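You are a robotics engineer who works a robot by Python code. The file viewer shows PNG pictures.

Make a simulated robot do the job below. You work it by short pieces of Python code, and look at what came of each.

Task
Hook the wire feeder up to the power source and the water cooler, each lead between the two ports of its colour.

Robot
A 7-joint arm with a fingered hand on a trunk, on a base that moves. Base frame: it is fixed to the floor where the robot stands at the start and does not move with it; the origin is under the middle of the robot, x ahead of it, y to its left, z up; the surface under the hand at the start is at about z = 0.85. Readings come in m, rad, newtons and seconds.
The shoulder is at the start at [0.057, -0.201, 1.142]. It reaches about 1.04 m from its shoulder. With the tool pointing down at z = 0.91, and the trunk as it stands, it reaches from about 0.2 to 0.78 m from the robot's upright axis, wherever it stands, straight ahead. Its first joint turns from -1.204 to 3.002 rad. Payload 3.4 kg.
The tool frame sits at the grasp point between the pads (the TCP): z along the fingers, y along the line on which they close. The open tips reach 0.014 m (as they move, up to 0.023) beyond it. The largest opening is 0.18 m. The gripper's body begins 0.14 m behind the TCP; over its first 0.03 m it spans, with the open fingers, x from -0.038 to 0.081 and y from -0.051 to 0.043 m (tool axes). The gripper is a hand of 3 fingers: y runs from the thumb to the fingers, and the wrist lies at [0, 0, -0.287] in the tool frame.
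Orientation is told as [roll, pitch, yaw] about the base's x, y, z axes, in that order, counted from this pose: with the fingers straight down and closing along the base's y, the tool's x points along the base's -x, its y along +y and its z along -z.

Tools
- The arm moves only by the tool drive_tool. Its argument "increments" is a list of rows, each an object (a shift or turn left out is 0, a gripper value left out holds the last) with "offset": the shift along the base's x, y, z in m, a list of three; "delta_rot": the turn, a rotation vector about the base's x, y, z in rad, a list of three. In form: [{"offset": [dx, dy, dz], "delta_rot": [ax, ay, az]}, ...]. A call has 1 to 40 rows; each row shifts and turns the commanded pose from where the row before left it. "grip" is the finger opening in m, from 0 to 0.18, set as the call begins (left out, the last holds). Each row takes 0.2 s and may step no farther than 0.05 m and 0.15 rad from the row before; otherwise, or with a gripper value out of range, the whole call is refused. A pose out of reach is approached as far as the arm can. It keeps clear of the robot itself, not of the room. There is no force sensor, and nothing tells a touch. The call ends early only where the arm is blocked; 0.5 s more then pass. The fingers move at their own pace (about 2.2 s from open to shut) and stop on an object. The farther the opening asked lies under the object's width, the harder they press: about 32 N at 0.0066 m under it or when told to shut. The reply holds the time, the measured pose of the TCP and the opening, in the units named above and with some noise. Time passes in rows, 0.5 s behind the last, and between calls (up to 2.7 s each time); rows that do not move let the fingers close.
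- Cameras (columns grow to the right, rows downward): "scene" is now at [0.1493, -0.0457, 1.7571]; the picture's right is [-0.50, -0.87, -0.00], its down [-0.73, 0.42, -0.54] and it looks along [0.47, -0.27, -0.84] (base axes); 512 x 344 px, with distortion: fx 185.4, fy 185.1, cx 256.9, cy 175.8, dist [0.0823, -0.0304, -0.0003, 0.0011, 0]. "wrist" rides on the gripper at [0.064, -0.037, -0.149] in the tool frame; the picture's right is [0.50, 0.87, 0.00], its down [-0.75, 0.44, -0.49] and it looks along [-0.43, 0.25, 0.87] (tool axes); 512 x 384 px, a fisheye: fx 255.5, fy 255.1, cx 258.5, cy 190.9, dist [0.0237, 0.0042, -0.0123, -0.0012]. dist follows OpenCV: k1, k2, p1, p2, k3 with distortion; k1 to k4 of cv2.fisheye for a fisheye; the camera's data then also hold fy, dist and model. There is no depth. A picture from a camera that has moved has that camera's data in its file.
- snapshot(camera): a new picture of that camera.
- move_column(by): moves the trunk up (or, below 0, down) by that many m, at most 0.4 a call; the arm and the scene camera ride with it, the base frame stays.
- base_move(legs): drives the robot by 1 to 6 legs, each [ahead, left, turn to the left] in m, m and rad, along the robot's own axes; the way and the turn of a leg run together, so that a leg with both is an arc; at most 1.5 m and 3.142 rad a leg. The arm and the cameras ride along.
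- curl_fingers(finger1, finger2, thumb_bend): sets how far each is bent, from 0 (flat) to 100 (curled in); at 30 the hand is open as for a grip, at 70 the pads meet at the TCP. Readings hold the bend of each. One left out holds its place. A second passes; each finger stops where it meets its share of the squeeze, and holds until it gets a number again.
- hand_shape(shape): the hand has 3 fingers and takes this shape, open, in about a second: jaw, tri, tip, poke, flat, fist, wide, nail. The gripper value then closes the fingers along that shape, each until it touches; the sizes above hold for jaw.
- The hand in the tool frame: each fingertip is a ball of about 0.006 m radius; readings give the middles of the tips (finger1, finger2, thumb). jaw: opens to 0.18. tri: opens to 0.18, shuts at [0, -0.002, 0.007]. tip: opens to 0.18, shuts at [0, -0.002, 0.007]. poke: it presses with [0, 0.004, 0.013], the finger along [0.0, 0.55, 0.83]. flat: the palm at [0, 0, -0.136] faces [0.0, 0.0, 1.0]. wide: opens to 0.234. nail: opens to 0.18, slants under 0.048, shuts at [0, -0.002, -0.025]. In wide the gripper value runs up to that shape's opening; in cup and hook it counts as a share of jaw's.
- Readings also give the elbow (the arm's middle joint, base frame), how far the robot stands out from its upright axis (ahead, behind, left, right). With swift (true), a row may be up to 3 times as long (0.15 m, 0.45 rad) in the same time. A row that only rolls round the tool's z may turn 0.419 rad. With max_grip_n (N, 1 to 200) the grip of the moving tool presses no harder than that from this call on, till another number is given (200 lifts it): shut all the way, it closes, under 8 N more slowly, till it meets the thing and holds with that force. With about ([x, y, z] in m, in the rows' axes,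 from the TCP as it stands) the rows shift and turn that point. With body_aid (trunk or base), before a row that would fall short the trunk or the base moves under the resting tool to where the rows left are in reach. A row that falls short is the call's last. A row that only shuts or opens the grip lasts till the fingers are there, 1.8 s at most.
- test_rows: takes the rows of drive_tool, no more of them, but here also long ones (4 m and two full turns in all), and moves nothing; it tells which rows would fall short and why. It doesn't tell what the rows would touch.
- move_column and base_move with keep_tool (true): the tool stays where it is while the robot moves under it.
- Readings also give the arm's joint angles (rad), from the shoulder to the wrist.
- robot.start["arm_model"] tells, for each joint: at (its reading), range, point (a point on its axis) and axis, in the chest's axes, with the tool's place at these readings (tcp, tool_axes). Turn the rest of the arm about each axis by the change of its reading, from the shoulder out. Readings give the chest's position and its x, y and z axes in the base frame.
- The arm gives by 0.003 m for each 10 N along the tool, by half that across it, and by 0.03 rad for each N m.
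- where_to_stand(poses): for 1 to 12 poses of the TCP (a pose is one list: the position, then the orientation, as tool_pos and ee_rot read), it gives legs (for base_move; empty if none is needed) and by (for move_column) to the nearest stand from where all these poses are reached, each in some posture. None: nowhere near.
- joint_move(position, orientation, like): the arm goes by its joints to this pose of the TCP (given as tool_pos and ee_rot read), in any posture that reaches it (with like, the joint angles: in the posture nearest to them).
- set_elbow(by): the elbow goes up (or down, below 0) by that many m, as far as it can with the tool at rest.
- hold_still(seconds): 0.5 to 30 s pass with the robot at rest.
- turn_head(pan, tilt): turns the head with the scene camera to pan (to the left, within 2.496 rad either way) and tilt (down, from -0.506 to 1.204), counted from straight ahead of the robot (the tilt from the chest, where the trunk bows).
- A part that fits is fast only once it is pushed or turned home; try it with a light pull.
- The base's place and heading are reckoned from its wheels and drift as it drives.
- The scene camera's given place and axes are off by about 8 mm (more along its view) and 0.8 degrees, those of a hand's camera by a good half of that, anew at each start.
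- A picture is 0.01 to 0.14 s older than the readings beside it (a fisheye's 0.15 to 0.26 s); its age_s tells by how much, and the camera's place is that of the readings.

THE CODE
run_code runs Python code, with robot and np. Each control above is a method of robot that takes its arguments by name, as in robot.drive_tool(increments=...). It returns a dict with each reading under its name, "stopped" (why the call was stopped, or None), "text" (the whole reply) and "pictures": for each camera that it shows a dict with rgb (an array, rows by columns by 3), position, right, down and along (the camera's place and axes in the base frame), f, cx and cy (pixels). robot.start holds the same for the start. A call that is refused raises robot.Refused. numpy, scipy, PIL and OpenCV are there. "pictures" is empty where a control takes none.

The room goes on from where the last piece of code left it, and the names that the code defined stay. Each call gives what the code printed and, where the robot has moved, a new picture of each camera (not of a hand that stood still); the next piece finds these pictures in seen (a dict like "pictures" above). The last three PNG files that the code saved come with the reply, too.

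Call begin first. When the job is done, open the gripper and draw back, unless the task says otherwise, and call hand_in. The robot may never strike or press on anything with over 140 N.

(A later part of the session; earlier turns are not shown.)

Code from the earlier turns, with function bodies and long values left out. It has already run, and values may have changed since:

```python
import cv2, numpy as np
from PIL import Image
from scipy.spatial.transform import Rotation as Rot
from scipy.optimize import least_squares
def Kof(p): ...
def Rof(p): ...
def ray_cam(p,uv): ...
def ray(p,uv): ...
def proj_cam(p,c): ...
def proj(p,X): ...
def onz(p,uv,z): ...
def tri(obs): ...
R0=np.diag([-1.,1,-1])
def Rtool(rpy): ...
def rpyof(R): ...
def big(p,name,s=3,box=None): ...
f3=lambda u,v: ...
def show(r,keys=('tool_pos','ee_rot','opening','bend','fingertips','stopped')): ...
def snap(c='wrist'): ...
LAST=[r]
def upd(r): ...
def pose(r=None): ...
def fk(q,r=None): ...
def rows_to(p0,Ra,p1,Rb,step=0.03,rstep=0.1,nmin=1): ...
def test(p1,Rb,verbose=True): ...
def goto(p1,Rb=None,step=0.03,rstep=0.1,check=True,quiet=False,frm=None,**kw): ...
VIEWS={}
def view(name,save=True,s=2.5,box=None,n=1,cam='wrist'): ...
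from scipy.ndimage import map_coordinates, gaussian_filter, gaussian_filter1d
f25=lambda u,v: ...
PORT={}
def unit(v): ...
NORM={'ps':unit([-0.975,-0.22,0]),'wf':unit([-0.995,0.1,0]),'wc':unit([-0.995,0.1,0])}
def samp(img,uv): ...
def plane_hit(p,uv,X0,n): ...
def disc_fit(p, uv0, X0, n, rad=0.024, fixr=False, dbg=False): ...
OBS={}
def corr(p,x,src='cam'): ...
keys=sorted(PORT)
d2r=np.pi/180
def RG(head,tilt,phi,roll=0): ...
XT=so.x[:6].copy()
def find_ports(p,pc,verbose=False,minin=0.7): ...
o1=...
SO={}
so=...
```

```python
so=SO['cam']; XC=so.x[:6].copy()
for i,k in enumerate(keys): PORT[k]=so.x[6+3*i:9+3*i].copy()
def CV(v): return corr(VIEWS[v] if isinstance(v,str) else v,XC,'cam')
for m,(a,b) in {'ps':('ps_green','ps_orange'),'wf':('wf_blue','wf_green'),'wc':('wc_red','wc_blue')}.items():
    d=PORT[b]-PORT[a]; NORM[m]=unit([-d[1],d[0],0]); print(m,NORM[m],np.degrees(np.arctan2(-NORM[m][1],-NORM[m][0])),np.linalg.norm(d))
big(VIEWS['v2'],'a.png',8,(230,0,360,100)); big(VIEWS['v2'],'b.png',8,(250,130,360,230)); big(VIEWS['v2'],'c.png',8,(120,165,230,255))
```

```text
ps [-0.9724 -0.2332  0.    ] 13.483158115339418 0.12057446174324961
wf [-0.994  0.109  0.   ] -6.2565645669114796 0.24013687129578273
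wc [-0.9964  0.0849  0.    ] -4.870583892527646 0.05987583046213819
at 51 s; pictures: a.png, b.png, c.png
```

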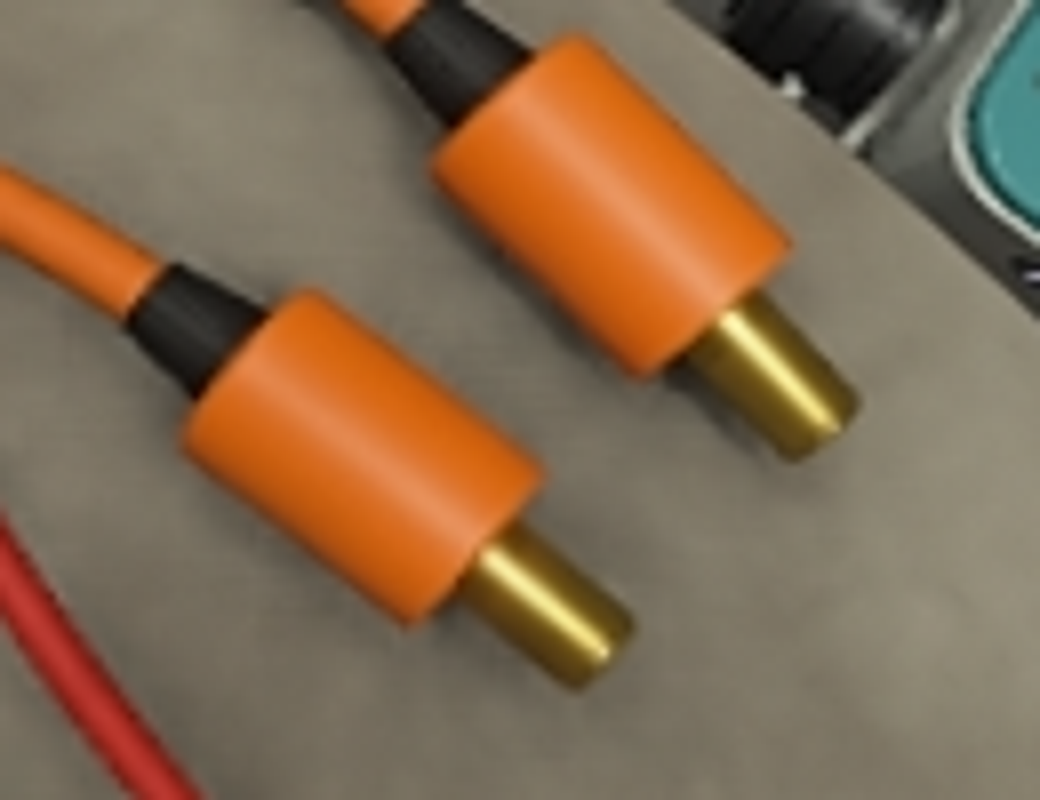

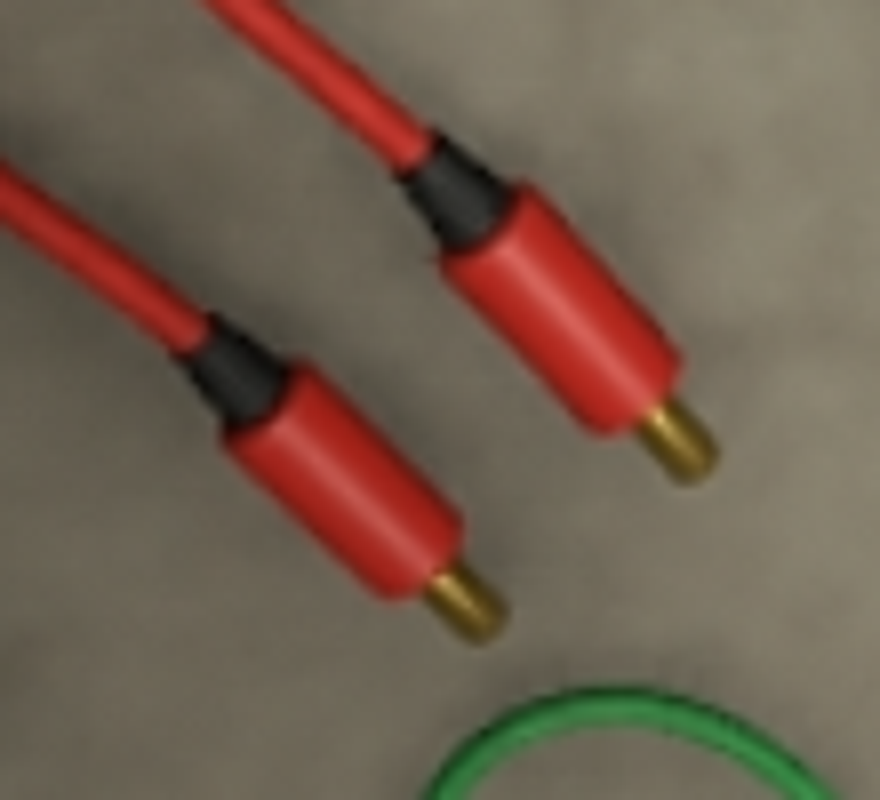

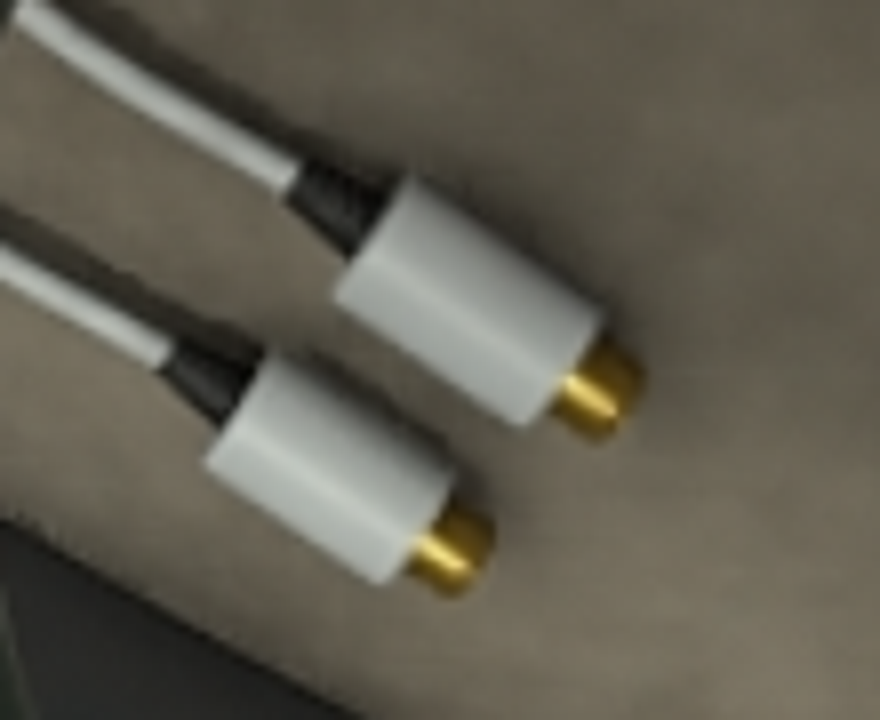

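```python
def basis(a):
    e1=np.cross([0,0,1.],a)
    if np.linalg.norm(e1)<0.2: e1=np.cross([1.,0,0],a)
    e1=unit(e1); return e1,np.cross(a,e1)
def hits_cyl(o,P,F,a,s0,s1,R,eps=3e-4):
    # does the segment o->P pass through the cylinder?
    t=np.linspace(0.70,0.999,120)[None,:,None]
    Q=o+(P-o)[:,None,:]*t; s=(Q-F)@a; rr=np.linalg.norm(Q-F-s[...,None]*a,axis=-1)
    return ((s>s0+eps)&(s<s1-eps)&(rr<R-eps)).any(1)
def sil_spec(o,F,a,D):
    # list of (part,kind,param)
    Rb,Lb,Rp,Lp=D[:4]; sp=[]
    for sg in (-1,1):
        for t in np.linspace(0.08,0.92,14): sp.append((0,0,sg,t))
        for t in np.linspace(0.1,0.8,7): sp.append((1,0,sg,t))
    for t in np.linspace(-0.8,0.8,15): sp.append((0,1,1,t)); sp.append((0,1,0,t))
    for t in np.linspace(-0.6,0.6,7): sp.append((1,1,1,t))
    return np.array(sp)
def sil_pts(o,F,a,D,sp):
    Rb,Lb,Rp,Lp=D[:4]
    w=o-F; so_=w@a; wp=w-so_*a; d=np.linalg.norm(wp); u=wp/d; v=np.cross(a,u)
    part=sp[:,0]; kind=sp[:,1]; sg=sp[:,2]; t=sp[:,3]
    R=np.where(part==0,Rb,Rp); s0=np.where(part==0,-Lb,0); s1=np.where(part==0,0,Lp)
    al=np.arccos(np.clip(R/d,0,1))
    s=np.where(kind==0,s0+t*(s1-s0),np.where(sg==1,s1,s0))
    facing=np.where(sg==1,so_>s,so_<s)
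    ang=np.where(kind==0,sg*al,np.where(facing,np.pi+t*(np.pi-al),t*al))
    rad=np.cos(ang)[:,None]*u+np.sin(ang)[:,None]*v
    P=F+s[:,None]*a+R[:,None]*rad
    T=np.where((kind==0)[:,None],a[None,:],np.cross(a,rad))
    C=F+((s0+s1)/2)[:,None]*a
    return P,T,C
def teal_mask(img):
    f=gaussian_filter(img.astype(float),(0.7,0.7,0)); r,g,b=f[...,0],f[...,1],f[...,2]
    m=(g>r*1.35+4)&(b>r*1.3+3)&(b>g*0.72)&(b<g*1.2)
    return cv2.dilate(m.astype(np.uint8),np.ones((3,3)))>0
def edge_meas(p,F,a,D,w=3.0,mask=None):
    o=p['position']; sp=sil_spec(o,F,a,D); P,T,C=sil_pts(o,F,a,D,sp)
    Rb,Lb,Rp,Lp=D[:4]
    vis=~hits_cyl(o,P,F,a,-Lb,0,Rb)&~hits_cyl(o,P,F,a,0,Lp,Rp)&~hits_cyl(o,P,F,a,-Lb-0.018,-Lb,Rb*0.55)
    # rim points in front of or near the pin / relief are no clean edges
    far=o+(P-o)*1.25
    vis&=~((sp[:,0]==0)&(sp[:,1]==1)&(hits_cyl(o,far,F,a,0,Lp,Rp*1.25)|hits_cyl(o,far,F,a,-Lb-0.018,-Lb,Rb*0.7)))
    uv=proj(p,P); tu=proj(p,P+T*1e-4)-uv; n=np.c_[tu[:,1],-tu[:,0]]; n/=np.linalg.norm(n,axis=1)[:,None]
    n*=np.sign(((uv-proj(p,C))*n).sum(1))[:,None]
    ts=np.arange(-w-1,w+1.01,0.25); tt=np.c_[-n[:,1],n[:,0]]
    I=sum(samp(p['rgb'],uv[:,None,:]+n[:,None,:]*ts[None,:,None]+k*tt[:,None,:]) for k in(-0.6,0,0.6))/3
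    G=gaussian_filter1d(np.sqrt(I+4),2.0,axis=1,order=1,mode='nearest'); g=np.linalg.norm(G,axis=2)
    gs=g*np.exp(-ts**2/(2*(w*1.2)**2)); gs[:,:4]=0; gs[:,-4:]=0
    j=gs.argmax(1); ii=np.arange(len(j))
    for _ in range(3): j=np.clip(j+np.where(g[ii,j+1]>g[ii,j],1,np.where(g[ii,j-1]>g[ii,j],-1,0)),1,len(ts)-2)
    y0,y1,y2=g[ii,j-1],g[ii,j],g[ii,j+1]
    off=ts[j]+0.25*np.clip(0.5*(y0-y2)/np.minimum(y0-2*y1+y2,-1e-9),-1,1)
    vis&=(y1>0.13)&(abs(off)<w)&(uv[:,0]>3)&(uv[:,0]<p['rgb'].shape[1]-4)&(uv[:,1]>3)&(uv[:,1]<p['rgb'].shape[0]-4)
    if mask is not None:
        for k in (-1,0,1):
            q=np.round(uv+n*k).astype(int); q[:,0]=np.clip(q[:,0],0,mask.shape[1]-1); q[:,1]=np.clip(q[:,1],0,mask.shape[0]-1)
            vis&=~mask[q[:,1],q[:,0]]
    return sp[vis],(uv+n*off[:,None])[vis],n[vis]
def adir(h,e): return np.array([np.cos(h)*np.cos(e),np.sin(h)*np.cos(e),np.sin(e)])
def plug_fit(ps,F,a,D,freeD=False,zfix=None,masks=None,ws=(4,3,2,1.5,1.5),shift=0,prior=None):
    F=np.array(F,float); a=unit(a); D=np.array(D,float)
    masks=masks or [teal_mask(p['rgb']) for p in ps]
    x=np.r_[F,np.arctan2(a[1],a[0]),np.arcsin(a[2]),D,np.zeros(2*len(ps))]
    D0=D.copy()
    for w in ws:
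        M=[]
        for i,(p,m) in enumerate(zip(ps,masks)):
            q=dict(p); q['cx']=p['cx']+x[9+2*i]; q['cy']=p['cy']+x[10+2*i]
            M.append(edge_meas(q,x[:3],adir(x[3],x[4]),x[5:9],w,m))
        def res(x):
            out=[]
            for i,(p,(sp,e,n)) in enumerate(zip(ps,M)):
                if len(sp)==0: continue
                P,_,_=sil_pts(p['position'],x[:3],adir(x[3],x[4]),x[5:9],sp)
                r_=((proj(p,P)+x[9+2*i:11+2*i]-e)*n).sum(1)
                out.append(np.sign(r_)*np.sqrt(0.35**2*np.log1p((r_/0.35)**2)))
            out.append((x[5:9]-D0)/(0.01 if freeD else 1e-6)*0.3)
            out.append(x[9:]/max(shift,1e-3)*0.3)
            if zfix is not None: out.append([(x[2]-x[5]-zfix[0])/zfix[1]*0.3,x[4]/zfix[2]*0.3])
            if prior is not None: out.append(prior(x))
            return np.concatenate(out)
        so=least_squares(res,x,x_scale=np.r_[[1e-3]*3,.02,.02,[1e-3]*4,np.ones(2*len(ps))],max_nfev=30); x=so.x
    nn=sum(len(m[0]) for m in M)
    try: cov=np.linalg.inv(so.jac.T@so.jac)*0.3**2
    except: cov=np.eye(len(x))
    return dict(F=x[:3],a=adir(x[3],x[4]),D=x[5:9],head=np.degrees(x[3]),elev=np.degrees(x[4]),rms=np.sqrt(np.mean(so.fun[:nn]**2)),n=nn,sh=x[9:].reshape(-1,2),sd=np.sqrt(np.diag(cov))[:9],M=M)
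def pf(z): return f"F={z['F']} head={z['head']:.1f} elev={z['elev']:.1f} D={np.round(z['D']*1000,2)} rms={z['rms']:.2f} n={z['n']} sd={np.round(z['sd'][:3]*1000,2)},{np.round(np.degrees(z['sd'][3:5]),1)}"
def overlay(p,items,center,half=50,s=8,sh=(0,0),pts=None):
    cx,cy=np.round(center).astype(int); x0,y0=cx-half,cy-half
    im=np.array(Image.fromarray(p['rgb']).crop((x0,y0,x0+2*half,y0+2*half)).resize((2*half*s,2*half*s),Image.BICUBIC))
    tr=lambda uv:np.round(((np.array(uv)-[x0,y0]+.5)*s-.5)).astype(int)
    for z in items:
        sp=sil_spec(p['position'],z['F'],z['a'],z['D']); P,_,_=sil_pts(p['position'],z['F'],z['a'],z['D'],sp)
        for q in tr(proj(p,P)+sh): cv2.circle(im,tuple(int(v) for v in q),2,(0,255,255),-1)
    if pts is not None:
        for q in tr(np.atleast_2d(pts)): cv2.circle(im,tuple(int(v) for v in q),2,(255,0,255),-1)
    return im
def mosaic(ims,name,cols=3):
    h=max(i.shape[0] for i in ims); w=max(i.shape[1] for i in ims); rws=(len(ims)+cols-1)//cols
    M=np.zeros((h*rws,w*min(cols,len(ims)),3),np.uint8)
    for k,i in enumerate(ims): M[(k//cols)*h:(k//cols)*h+i.shape[0],(k%cols)*w:(k%cols)*w+i.shape[1]]=i
    Image.fromarray(M).save(name)
DIM={'orange':[.014,.04,.0065,.022],'red':[.009,.038,.0045,.014],'white':[.0125,.04,.007,.012]}
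init={'orangeA':[('v2',(728,173),(765,205)),('v1',(713,231),(740,252))],'redA':[('v2',(759,501),(777,520)),('v1',(738,455),(754,471))],'redB':[('v2',(828,451),(844,470)),('v1',(788,419),(800,435))],
'whiteB':[('v2',(477,526),(494,539)),('v1',(534,476),(549,485))],'whiteA':[('v2',(431,577),(447,588)),('v1',(499,517),(511,526))]}
PL={}; ims=[]
for k,L in init.items():
    F,_=tri([(CV(v),np.array(f25(*a))) for v,a,b in L]); 
    D=DIM[k[:-1]]
    v,a,b=L[0]; F=onz(CV(v),np.array(f25(*a)),0.85+D[0]); T=onz(CV(v),np.array(f25(*b)),0.85+D[0])
    z=plug_fit([CV('v2')],F,T-F,D,True,(0.85,0.001,0.02))
    vs=['v2','v1','v3'] if k!='orangeA' else ['v2','v1','v4']
    z=plug_fit([CV(v) for v in vs],z['F'],z['a'],z['D'],True,None,shift=0.4,ws=(5,4,3,2,1.5,1.5))
    PL[k]=z; print(k,pf(z),'table',z['F'][2]-z['D'][0],z['sh'].ravel())
    for i in (0,2): ims.append(overlay(CV(vs[i]),[z],proj(CV(vs[i]),z['F']-z['a']*.012),36,5,z['sh'][i]))
mosaic(ims,'a.png',4)
```

```text
orangeA F=[ 0.3714 -0.229   0.8643] head=81.9 elev=12.6 D=[12.88 34.6   1.51 20.24] rms=0.22 n=203 sd=[0.26 0.4  0.81],[0.1 0.5] table 0.8514453810527481 [-0.052  -0.2046  0.2262  0.2568 -0.13    0.1569]
redA F=[ 0.4898 -0.1349  0.8574] head=73.8 elev=2.5 D=[ 8.74 34.36  1.38 18.91] rms=0.17 n=200 sd=[0.88 0.63 1.53],[0.4 0.8] table 0.8486839510433949 [ 0.0824  0.0355 -0.1866 -0.0518  0.0115 -0.0013]
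redB F=[ 0.4509 -0.1231  0.8569] head=74.0 elev=1.9 D=[ 8.89 34.34  1.31 19.04] rms=0.18 n=197 sd=[0.69 0.67 1.54],[0.3 0.8] table 0.8480098817742072 [ 0.1653  0.0049 -0.0226  0.1432 -0.1862 -0.1389]
whiteB F=[ 0.57   -0.2466  0.8629] head=77.8 elev=0.9 D=[10.71 35.41  1.82 10.17] rms=0.20 n=200 sd=[0.   0.34 0.49],[0.5 0.5] table 0.8522337147029698 [ 0.0091 -0.1211 -0.2136 -0.126   0.1397  0.2206]
whiteA F=[ 0.6135 -0.2568  0.8629] head=75.8 elev=-0.2 D=[10.48 35.32  1.87 10.09] rms=0.22 n=197 sd=[1.61 0.39 1.62],[0.9 0.9] table 0.8524104901547085 [ 0.0058 -0.1231 -0.1387 -0.0976  0.1078  0.2006]
at 51 s; pictures: a.png
```

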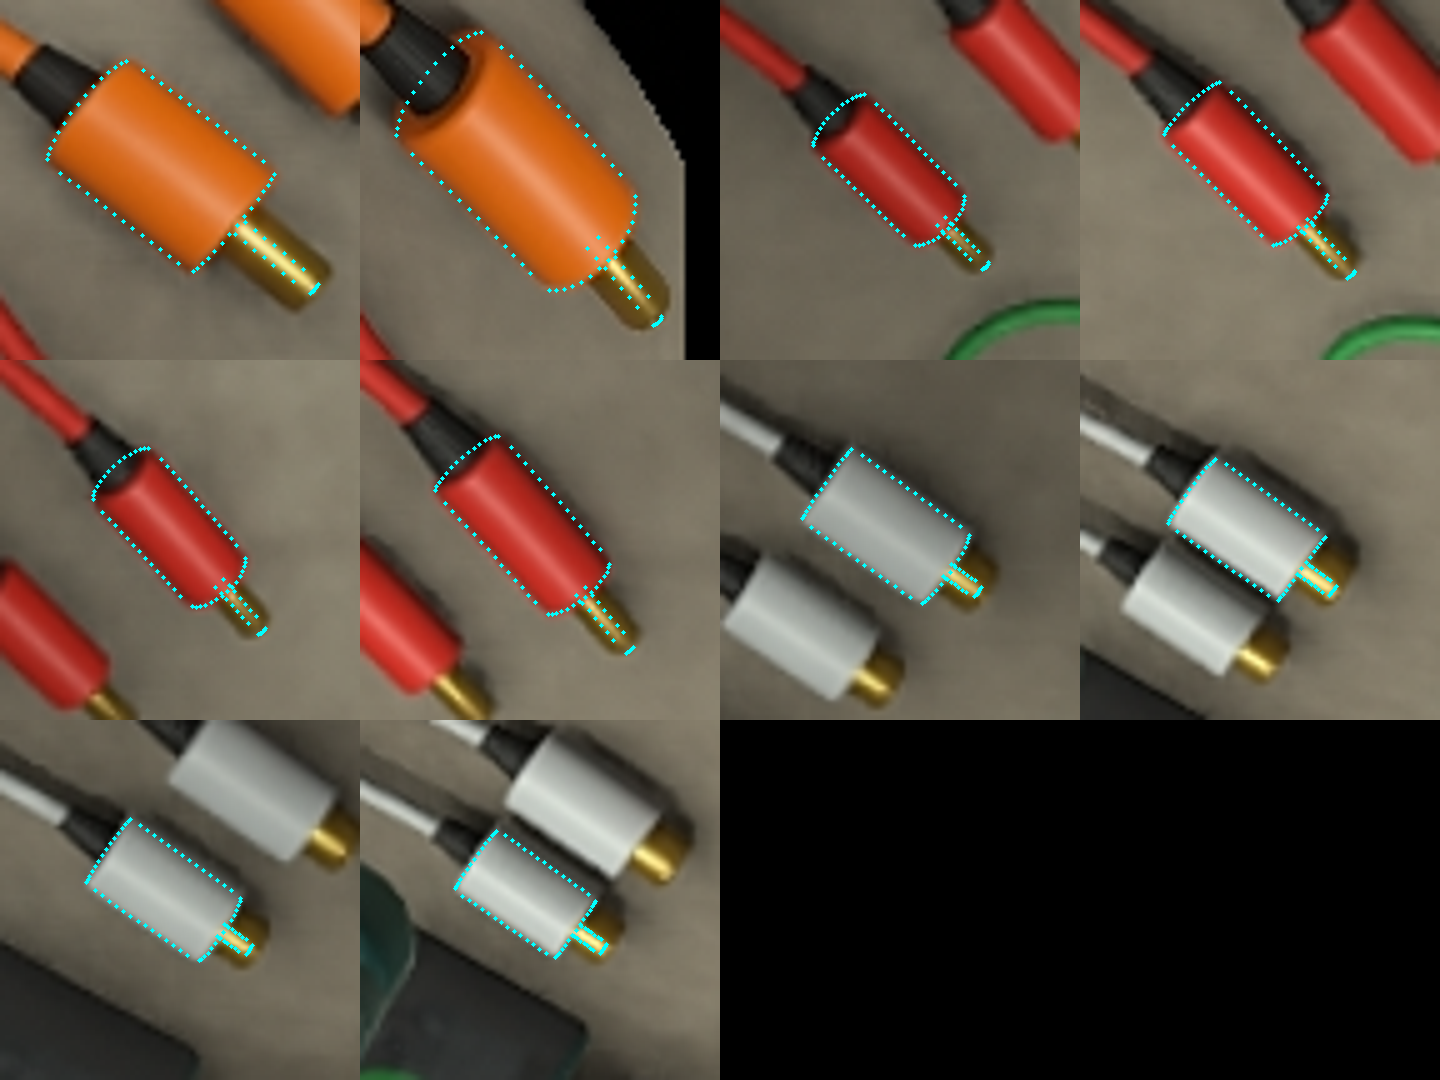

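```python
DIM={'orange':[.013,.035,.0065,.020],'red':[.009,.035,.0045,.018],'blue':[.009,.035,.0045,.018],'white':[.011,.035,.007,.011],'green':[.008,.035,.003,.015]}
def P6(p,R): return list(map(float,np.r_[p,rpyof(R)]))
HEAD={m:np.degrees(np.arctan2(-n[1],-n[0])) for m,n in NORM.items()}
poses=[]
for k in keys:
    n=NORM[k[:2]]
    for d in (0.02,0.12):
        poses.append(P6(PORT[k]+n*d,RG(HEAD[k[:2]],50,90)))
for k in keys:
    i=keys.index(k); print(k,robot.where_to_stand(poses=poses[2*i:2*i+2])['text'].replace('\n',' | '))
print(robot.where_to_stand(poses=[P6([0.445,-0.145,0.86],RG(74,50,90)),P6([0.445,-0.145,0.96],RG(74,50,90))])['text'])
print(robot.where_to_stand(poses=[P6([0.45,-0.2,0.86],RG(0,50,90)),P6([0.45,-0.2,0.96],RG(0,50,90))])['text'])
```

```text
ps_green legs: [] | by: 0.0
ps_orange legs: [] | by: 0.0
ps_white legs: [] | by: 0.0
wc_blue legs: [] | by: 0.0
wc_red legs: [] | by: 0.0
wf_blue legs: [] | by: 0.0
wf_green legs: [] | by: 0.0
wf_orange legs: [] | by: 0.0
wf_red legs: [] | by: 0.0
wf_white legs: [] | by: 0.0
legs: []
by: 0.0
legs: [[-0.075, 0.0, 0.0]]
by: 0.0
at 51 s; pictures: scene, wrist
```

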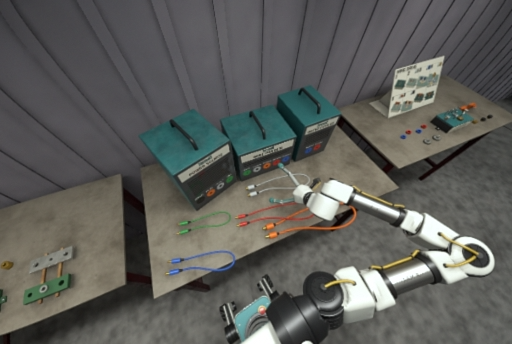

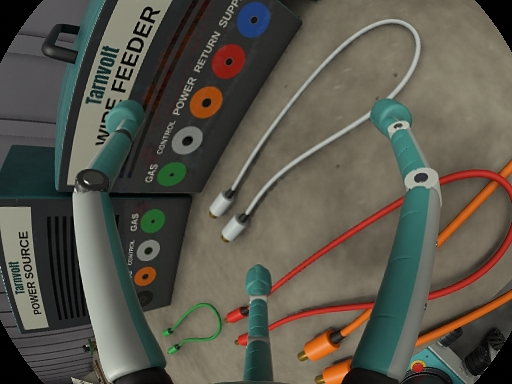

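```python
r=upd(robot.base_move(legs=[[-0.12,0,0]])); show(r,('tool_pos','robot x, y, heading','stopped'))
def cmask(img,col):
    h=cv2.cvtColor(img,cv2.COLOR_RGB2HSV).astype(int); H,S,V=h[...,0]*2,h[...,1],h[...,2]
    if col=='green': return (H>95)&(H<150)&(S>110)&(V>50)
    if col=='blue': return (H>205)&(H<245)&(S>120)&(V>55)
    if col=='red': return ((H>345)|(H<11))&(S>140)&(V>60)
    if col=='orange': return (H>=16)&(H<34)&(S>160)&(V>100)
    if col=='white': return (S<32)&(V>105)
    if col=='brass': return (H>=36)&(H<58)&(S>125)&(V>50)
def seed_port(pc,k,maxd=22):
    uv=proj(pc,PORT[k]); m=cmask(pc['rgb'],k[3:]).astype(np.uint8)
    m=cv2.morphologyEx(m,cv2.MORPH_OPEN,np.ones((3,3)))
    n,lab,st,cen=cv2.connectedComponentsWithStats(m)
    w=pc['position']-PORT[k]; A=np.pi*(0.0228*pc['f']/np.linalg.norm(w))**2*(unit(w)@NORM[k[:2]])
    best=None
    for i in range(1,n):
        d=np.linalg.norm(cen[i]-uv)
        if d<maxd and 0.55*A<st[i,4]<1.6*A and (best is None or d<best[0]): best=(d,cen[i])
    return uv if best is None else best[1]
def find_ports(pc,verbose=False,minin=0.6,seed=True):
    o={}
    for k in keys:
        c=(PORT[k]-pc['position'])@Rof(pc)
        if c[2]<0.03 or unit(pc['position']-PORT[k])@NORM[k[:2]]<0.3: continue
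        uv=proj(pc,PORT[k])
        if not(12<uv[0]<500 and 12<uv[1]<372): continue
        z=disc_fit(pc,seed_port(pc,k) if seed else uv,PORT[k],NORM[k[:2]],rad=0.0228)
        if z is None: continue
        z=disc_fit(pc,z[0],PORT[k],NORM[k[:2]],rad=0.0228)
        if z is None: continue
        if verbose: print('   ',k,np.round(z[0]-uv,2),round(z[1]*1000,2),round(z[2],2),round(z[3],2))
        if z[3]>minin and z[2]<0.3 and abs(z[1]-0.0228)<0.0015: o[k]=z[0]
    return o
def reregister(vs,apply=True):
    global PORT,NORM,HEAD
    L=[(CV(v),find_ports(CV(v))) for v in vs]
    c=np.array([0.65,-0.4,0.92])
    T=lambda x,X:Rot.from_euler('z',x[3]).apply(X-c)+c+x[:3]
    f=lambda x:np.concatenate([proj(p,T(x,PORT[k]))-uv for p,o in L for k,uv in o.items()]+[[x[2]/0.001*0.3]])
    so=least_squares(f,np.zeros(4),x_scale=1e-3,loss='soft_l1',f_scale=0.5)
    print('rereg',so.x,'rms',np.sqrt(np.mean(so.fun**2)),'n',len(so.fun)//2)
    if apply:
        for k in keys: PORT[k]=T(so.x,PORT[k])
        for m in NORM: NORM[m]=Rot.from_euler('z',so.x[3]).apply(NORM[m]); HEAD[m]=np.degrees(np.arctan2(-NORM[m][1],-NORM[m][0]))
goto([0.48,-0.40,0.98],RG(-5,50,90)); view('v9',False,n=3)
goto([0.49,-0.17,0.98],RG(10,50,90)); view('v10',n=3)
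reregister(['v9','v10'])
goto([0.45,-0.15,0.98],RG(40,30,90)); view('v11',n=3)
goto([0.44,-0.15,0.96],RG(74,50,90)); view('v12',n=3)
```

```text
tool_pos=[0.3555, -0.3979, 0.981] | robot x, y, heading=[-0.1196, 0.0006, -0.008] | stopped=None
at [ 0.4797 -0.4015  0.9799] err mm [-0.3 -1.5 -0.1] rot err [-0.004  0.002 -0.002] q [1.208, 1.555, -0.901, 2.117, -2.054, 1.052, 0.761]
at [ 0.4923 -0.1703  0.9806] err mm [ 2.3 -0.3  0.6] rot err [ 0.004 -0.004 -0.001] q [1.351, 1.063, -0.953, 2.236, -2.211, 1.372, 0.899]
rereg [-0.0021 -0.0011  0.0005 -0.001 ] rms 0.5137973529778835 n 11
at [ 0.4487 -0.15    0.9788] err mm [-1.3  0.  -1.2] rot err [0.002 0.001 0.002] q [1.428, 1.021, -0.956, 1.96, -1.662, 1.461, 0.182]
at [ 0.4398 -0.1521  0.9605] err mm [-0.2 -2.1  0.5] rot err [ 0.003 -0.002 -0.   ] q [1.045, 1.161, -0.831, 1.785, -1.154, 1.134, -0.867]
at 63 s; pictures: scene, wrist, v10.png, v11.png, v12.png
```

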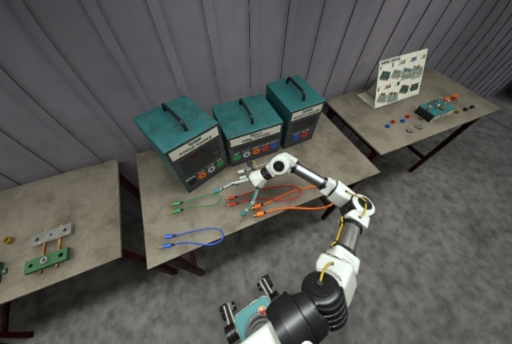

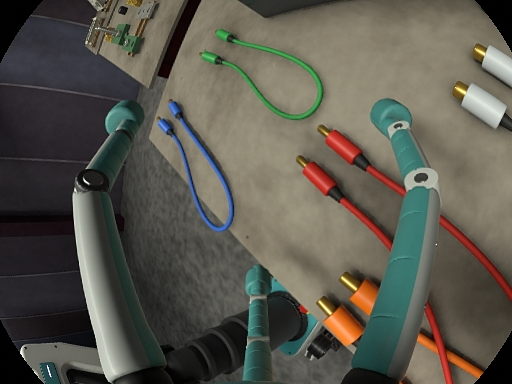

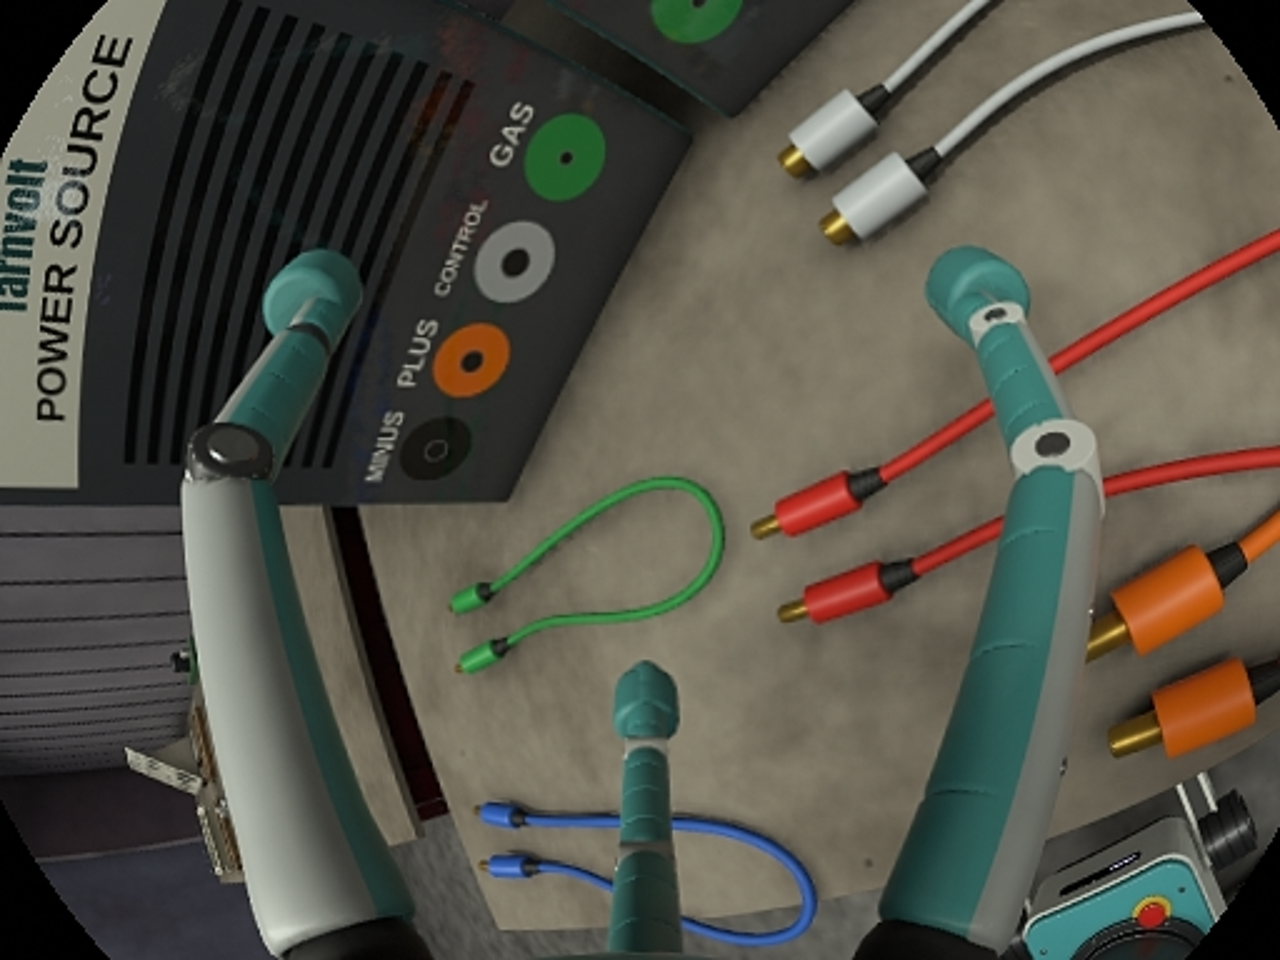

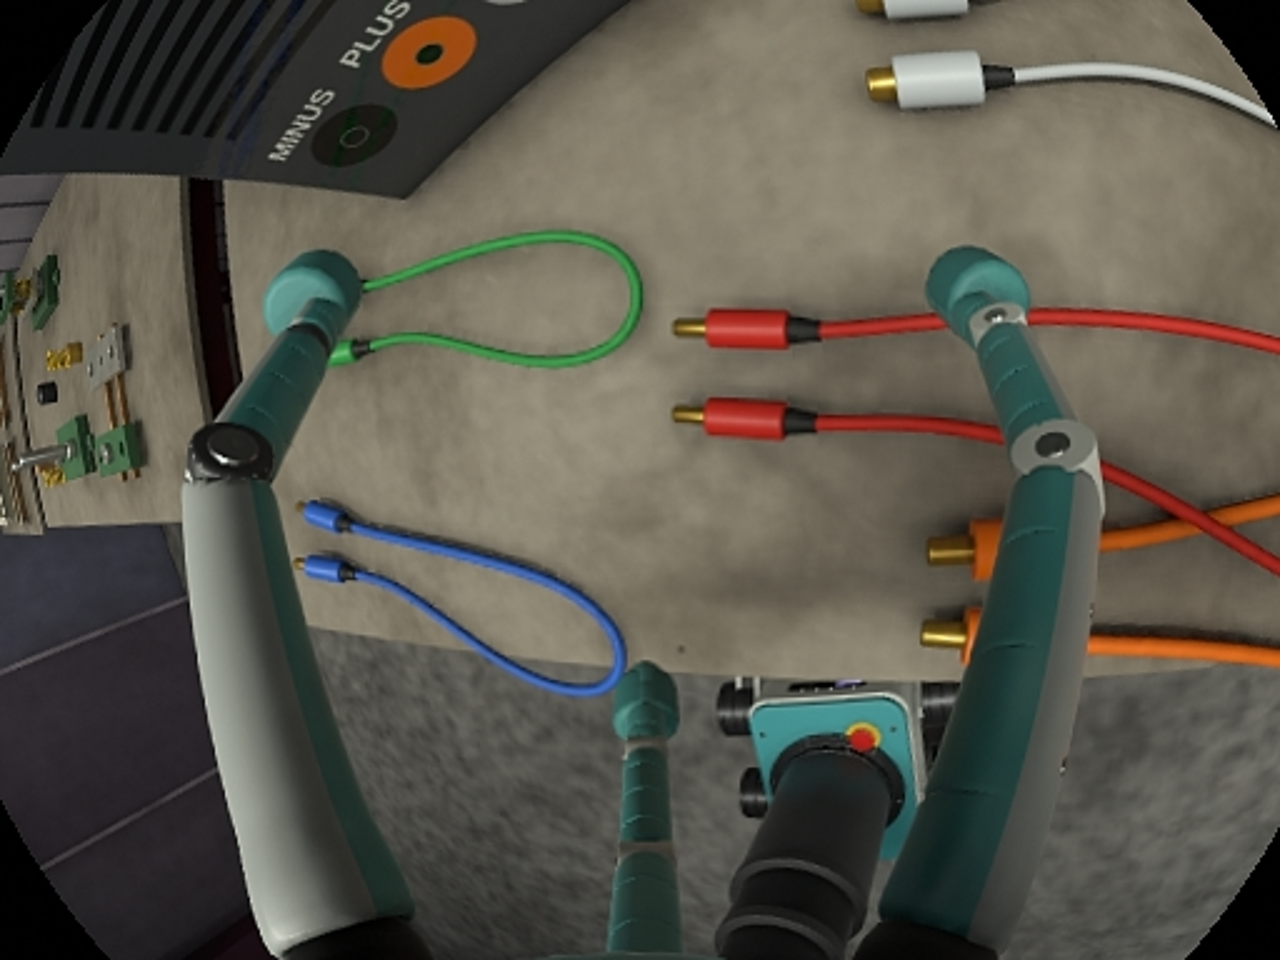

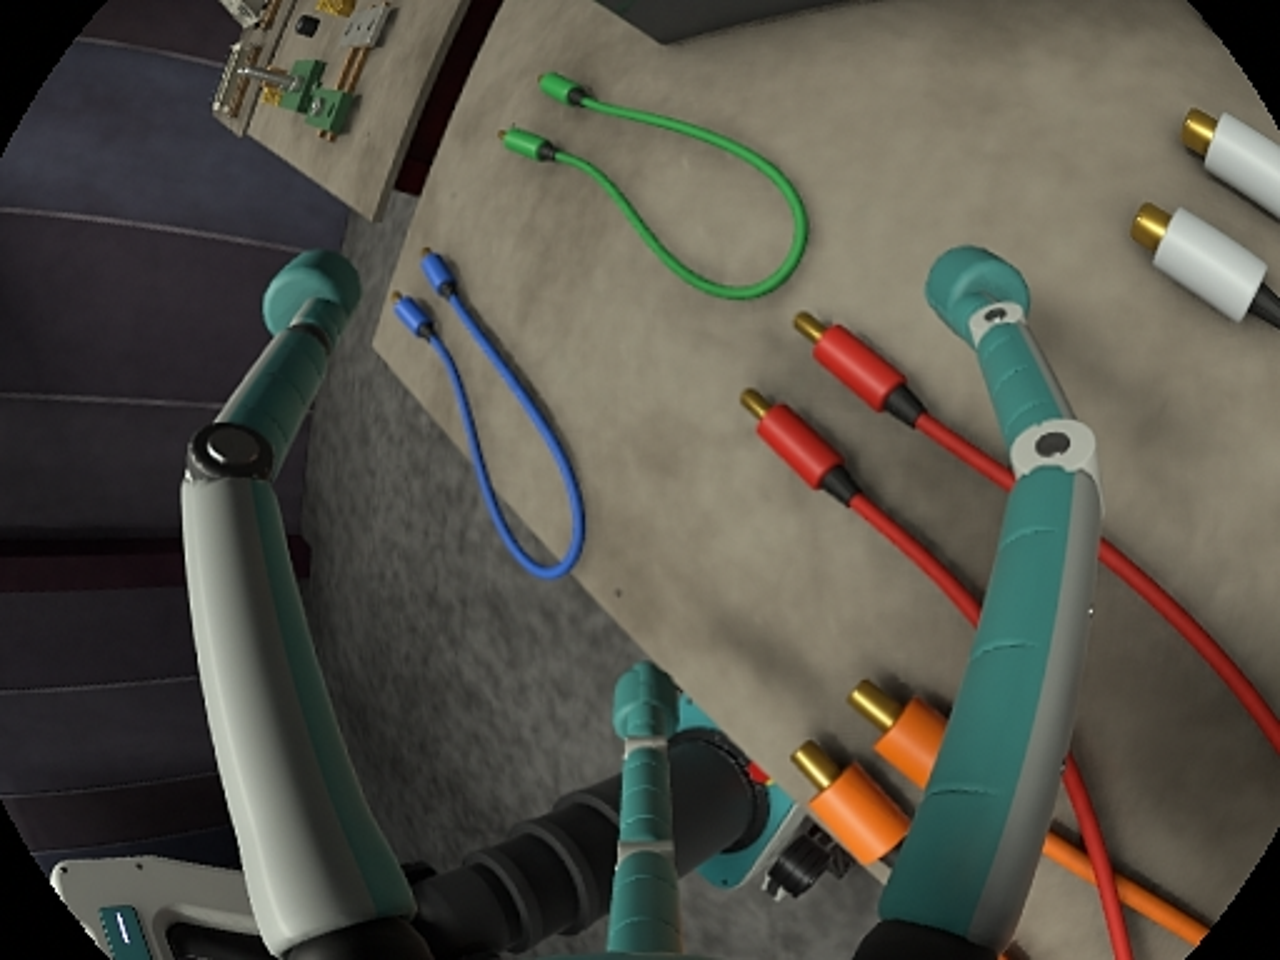

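```python
def grip(g,n=3,**kw):
    r=upd(robot.drive_tool(increments=[{"offset":[0,0,0]}]*n,grip=g,**kw)); return r
CT_p0=np.mean([pose(p['r'])[1].T@(p['position']-pose(p['r'])[0]) for p in VIEWS.values()],0)
CT_R0=Rot.from_matrix([pose(p['r'])[1].T@Rof(p) for p in VIEWS.values()]).mean().as_matrix()
print(CT_p0, Rot.from_matrix(CT_R0).as_rotvec())
def toolcam(p,x=None):
    x=XC if x is None else x
    q=dict(p); q['position']=CT_p0+CT_R0@x[:3]; q['right'],q['down'],q['along']=(CT_R0@Rot.from_rotvec(x[3:6]).as_matrix()).T; return q
print(toolcam(VIEWS['v12'])['position'])
def draw_tips(p,x=None,box=(196,130,326,240),s=6):
    q=toolcam(p,x); im=np.array(Image.fromarray(p['rgb']).crop(box).resize(((box[2]-box[0])*s,(box[3]-box[1])*s),Image.BICUBIC))
    for t in p['r']['fingertips']:
        t=np.array(t); d=unit(t-q['position']); e1,e2=basis(d)
        an=np.linspace(0,2*np.pi,40); uv=proj(q,t+0.006*(np.cos(an)[:,None]*e1+np.sin(an)[:,None]*e2))
        for u in ((uv-box[:2]+.5)*s-.5): cv2.circle(im,(int(round(u[0])),int(round(u[1]))),1,(255,255,0),-1)
    return im
grip(0.03); view('f30',False,n=2)
grip(0.0,max_grip_n=5); grip(0.0); view('f0',False,n=2); show(LAST[0])
upd(robot.hand_shape(shape='nail')); grip(0.0); grip(0.0); grip(0.0); view('fn0',False,n=2); show(LAST[0])
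upd(robot.hand_shape(shape='poke')); view('fpoke',True,n=2); show(LAST[0])
upd(robot.hand_shape(shape='jaw'))
mosaic([draw_tips(VIEWS[v],x) for x in (XC,np.zeros(6)) for v in ('f30','f0','fn0')],'a.png',3)
mosaic([draw_tips(VIEWS['v12'],x,b) for x in (XC,np.zeros(6)) for b in ((90,80,160,150),(223,245,293,315),(355,80,425,150))],'b.png',3)
```

```text
[ 0.0639 -0.0366 -0.1482] [-0.4665 -0.2695  1.0233]
[ 0.0738 -0.0405 -0.1552]
tool_pos=[0.4399, -0.1521, 0.9604] | ee_rot=[-0.874, -0.001, 2.862] | opening=0.0 | bend=[70.0, 70.0, 70.0] | fingertips=[[0.0052, 0.0029, 0.0082], [-0.0053, 0.0034, 0.0079], [-0.0001, -0.0034, 0.0064]] | stopped=None
tool_pos=[0.4399, -0.1521, 0.9604] | ee_rot=[-0.874, -0.001, 2.862] | opening=0.0 | bend=[74.0, 74.0, 51.0] | fingertips=[[0.0057, 0.0031, -0.0246], [-0.0046, 0.0037, -0.0243], [-0.0001, -0.0026, -0.024]] | stopped=None
tool_pos=[0.4399, -0.1521, 0.9604] | ee_rot=[-0.874, -0.001, 2.862] | opening=0.0 | bend=[75.0, 74.0, 70.0] | fingertips=[[0.0128, 0.0078, -0.0457], [-0.0133, 0.0075, -0.0472], [0.0002, -0.0002, 0.0081]] | stopped=None
at 82 s; pictures: scene, wrist, fpoke.png, b.png
```

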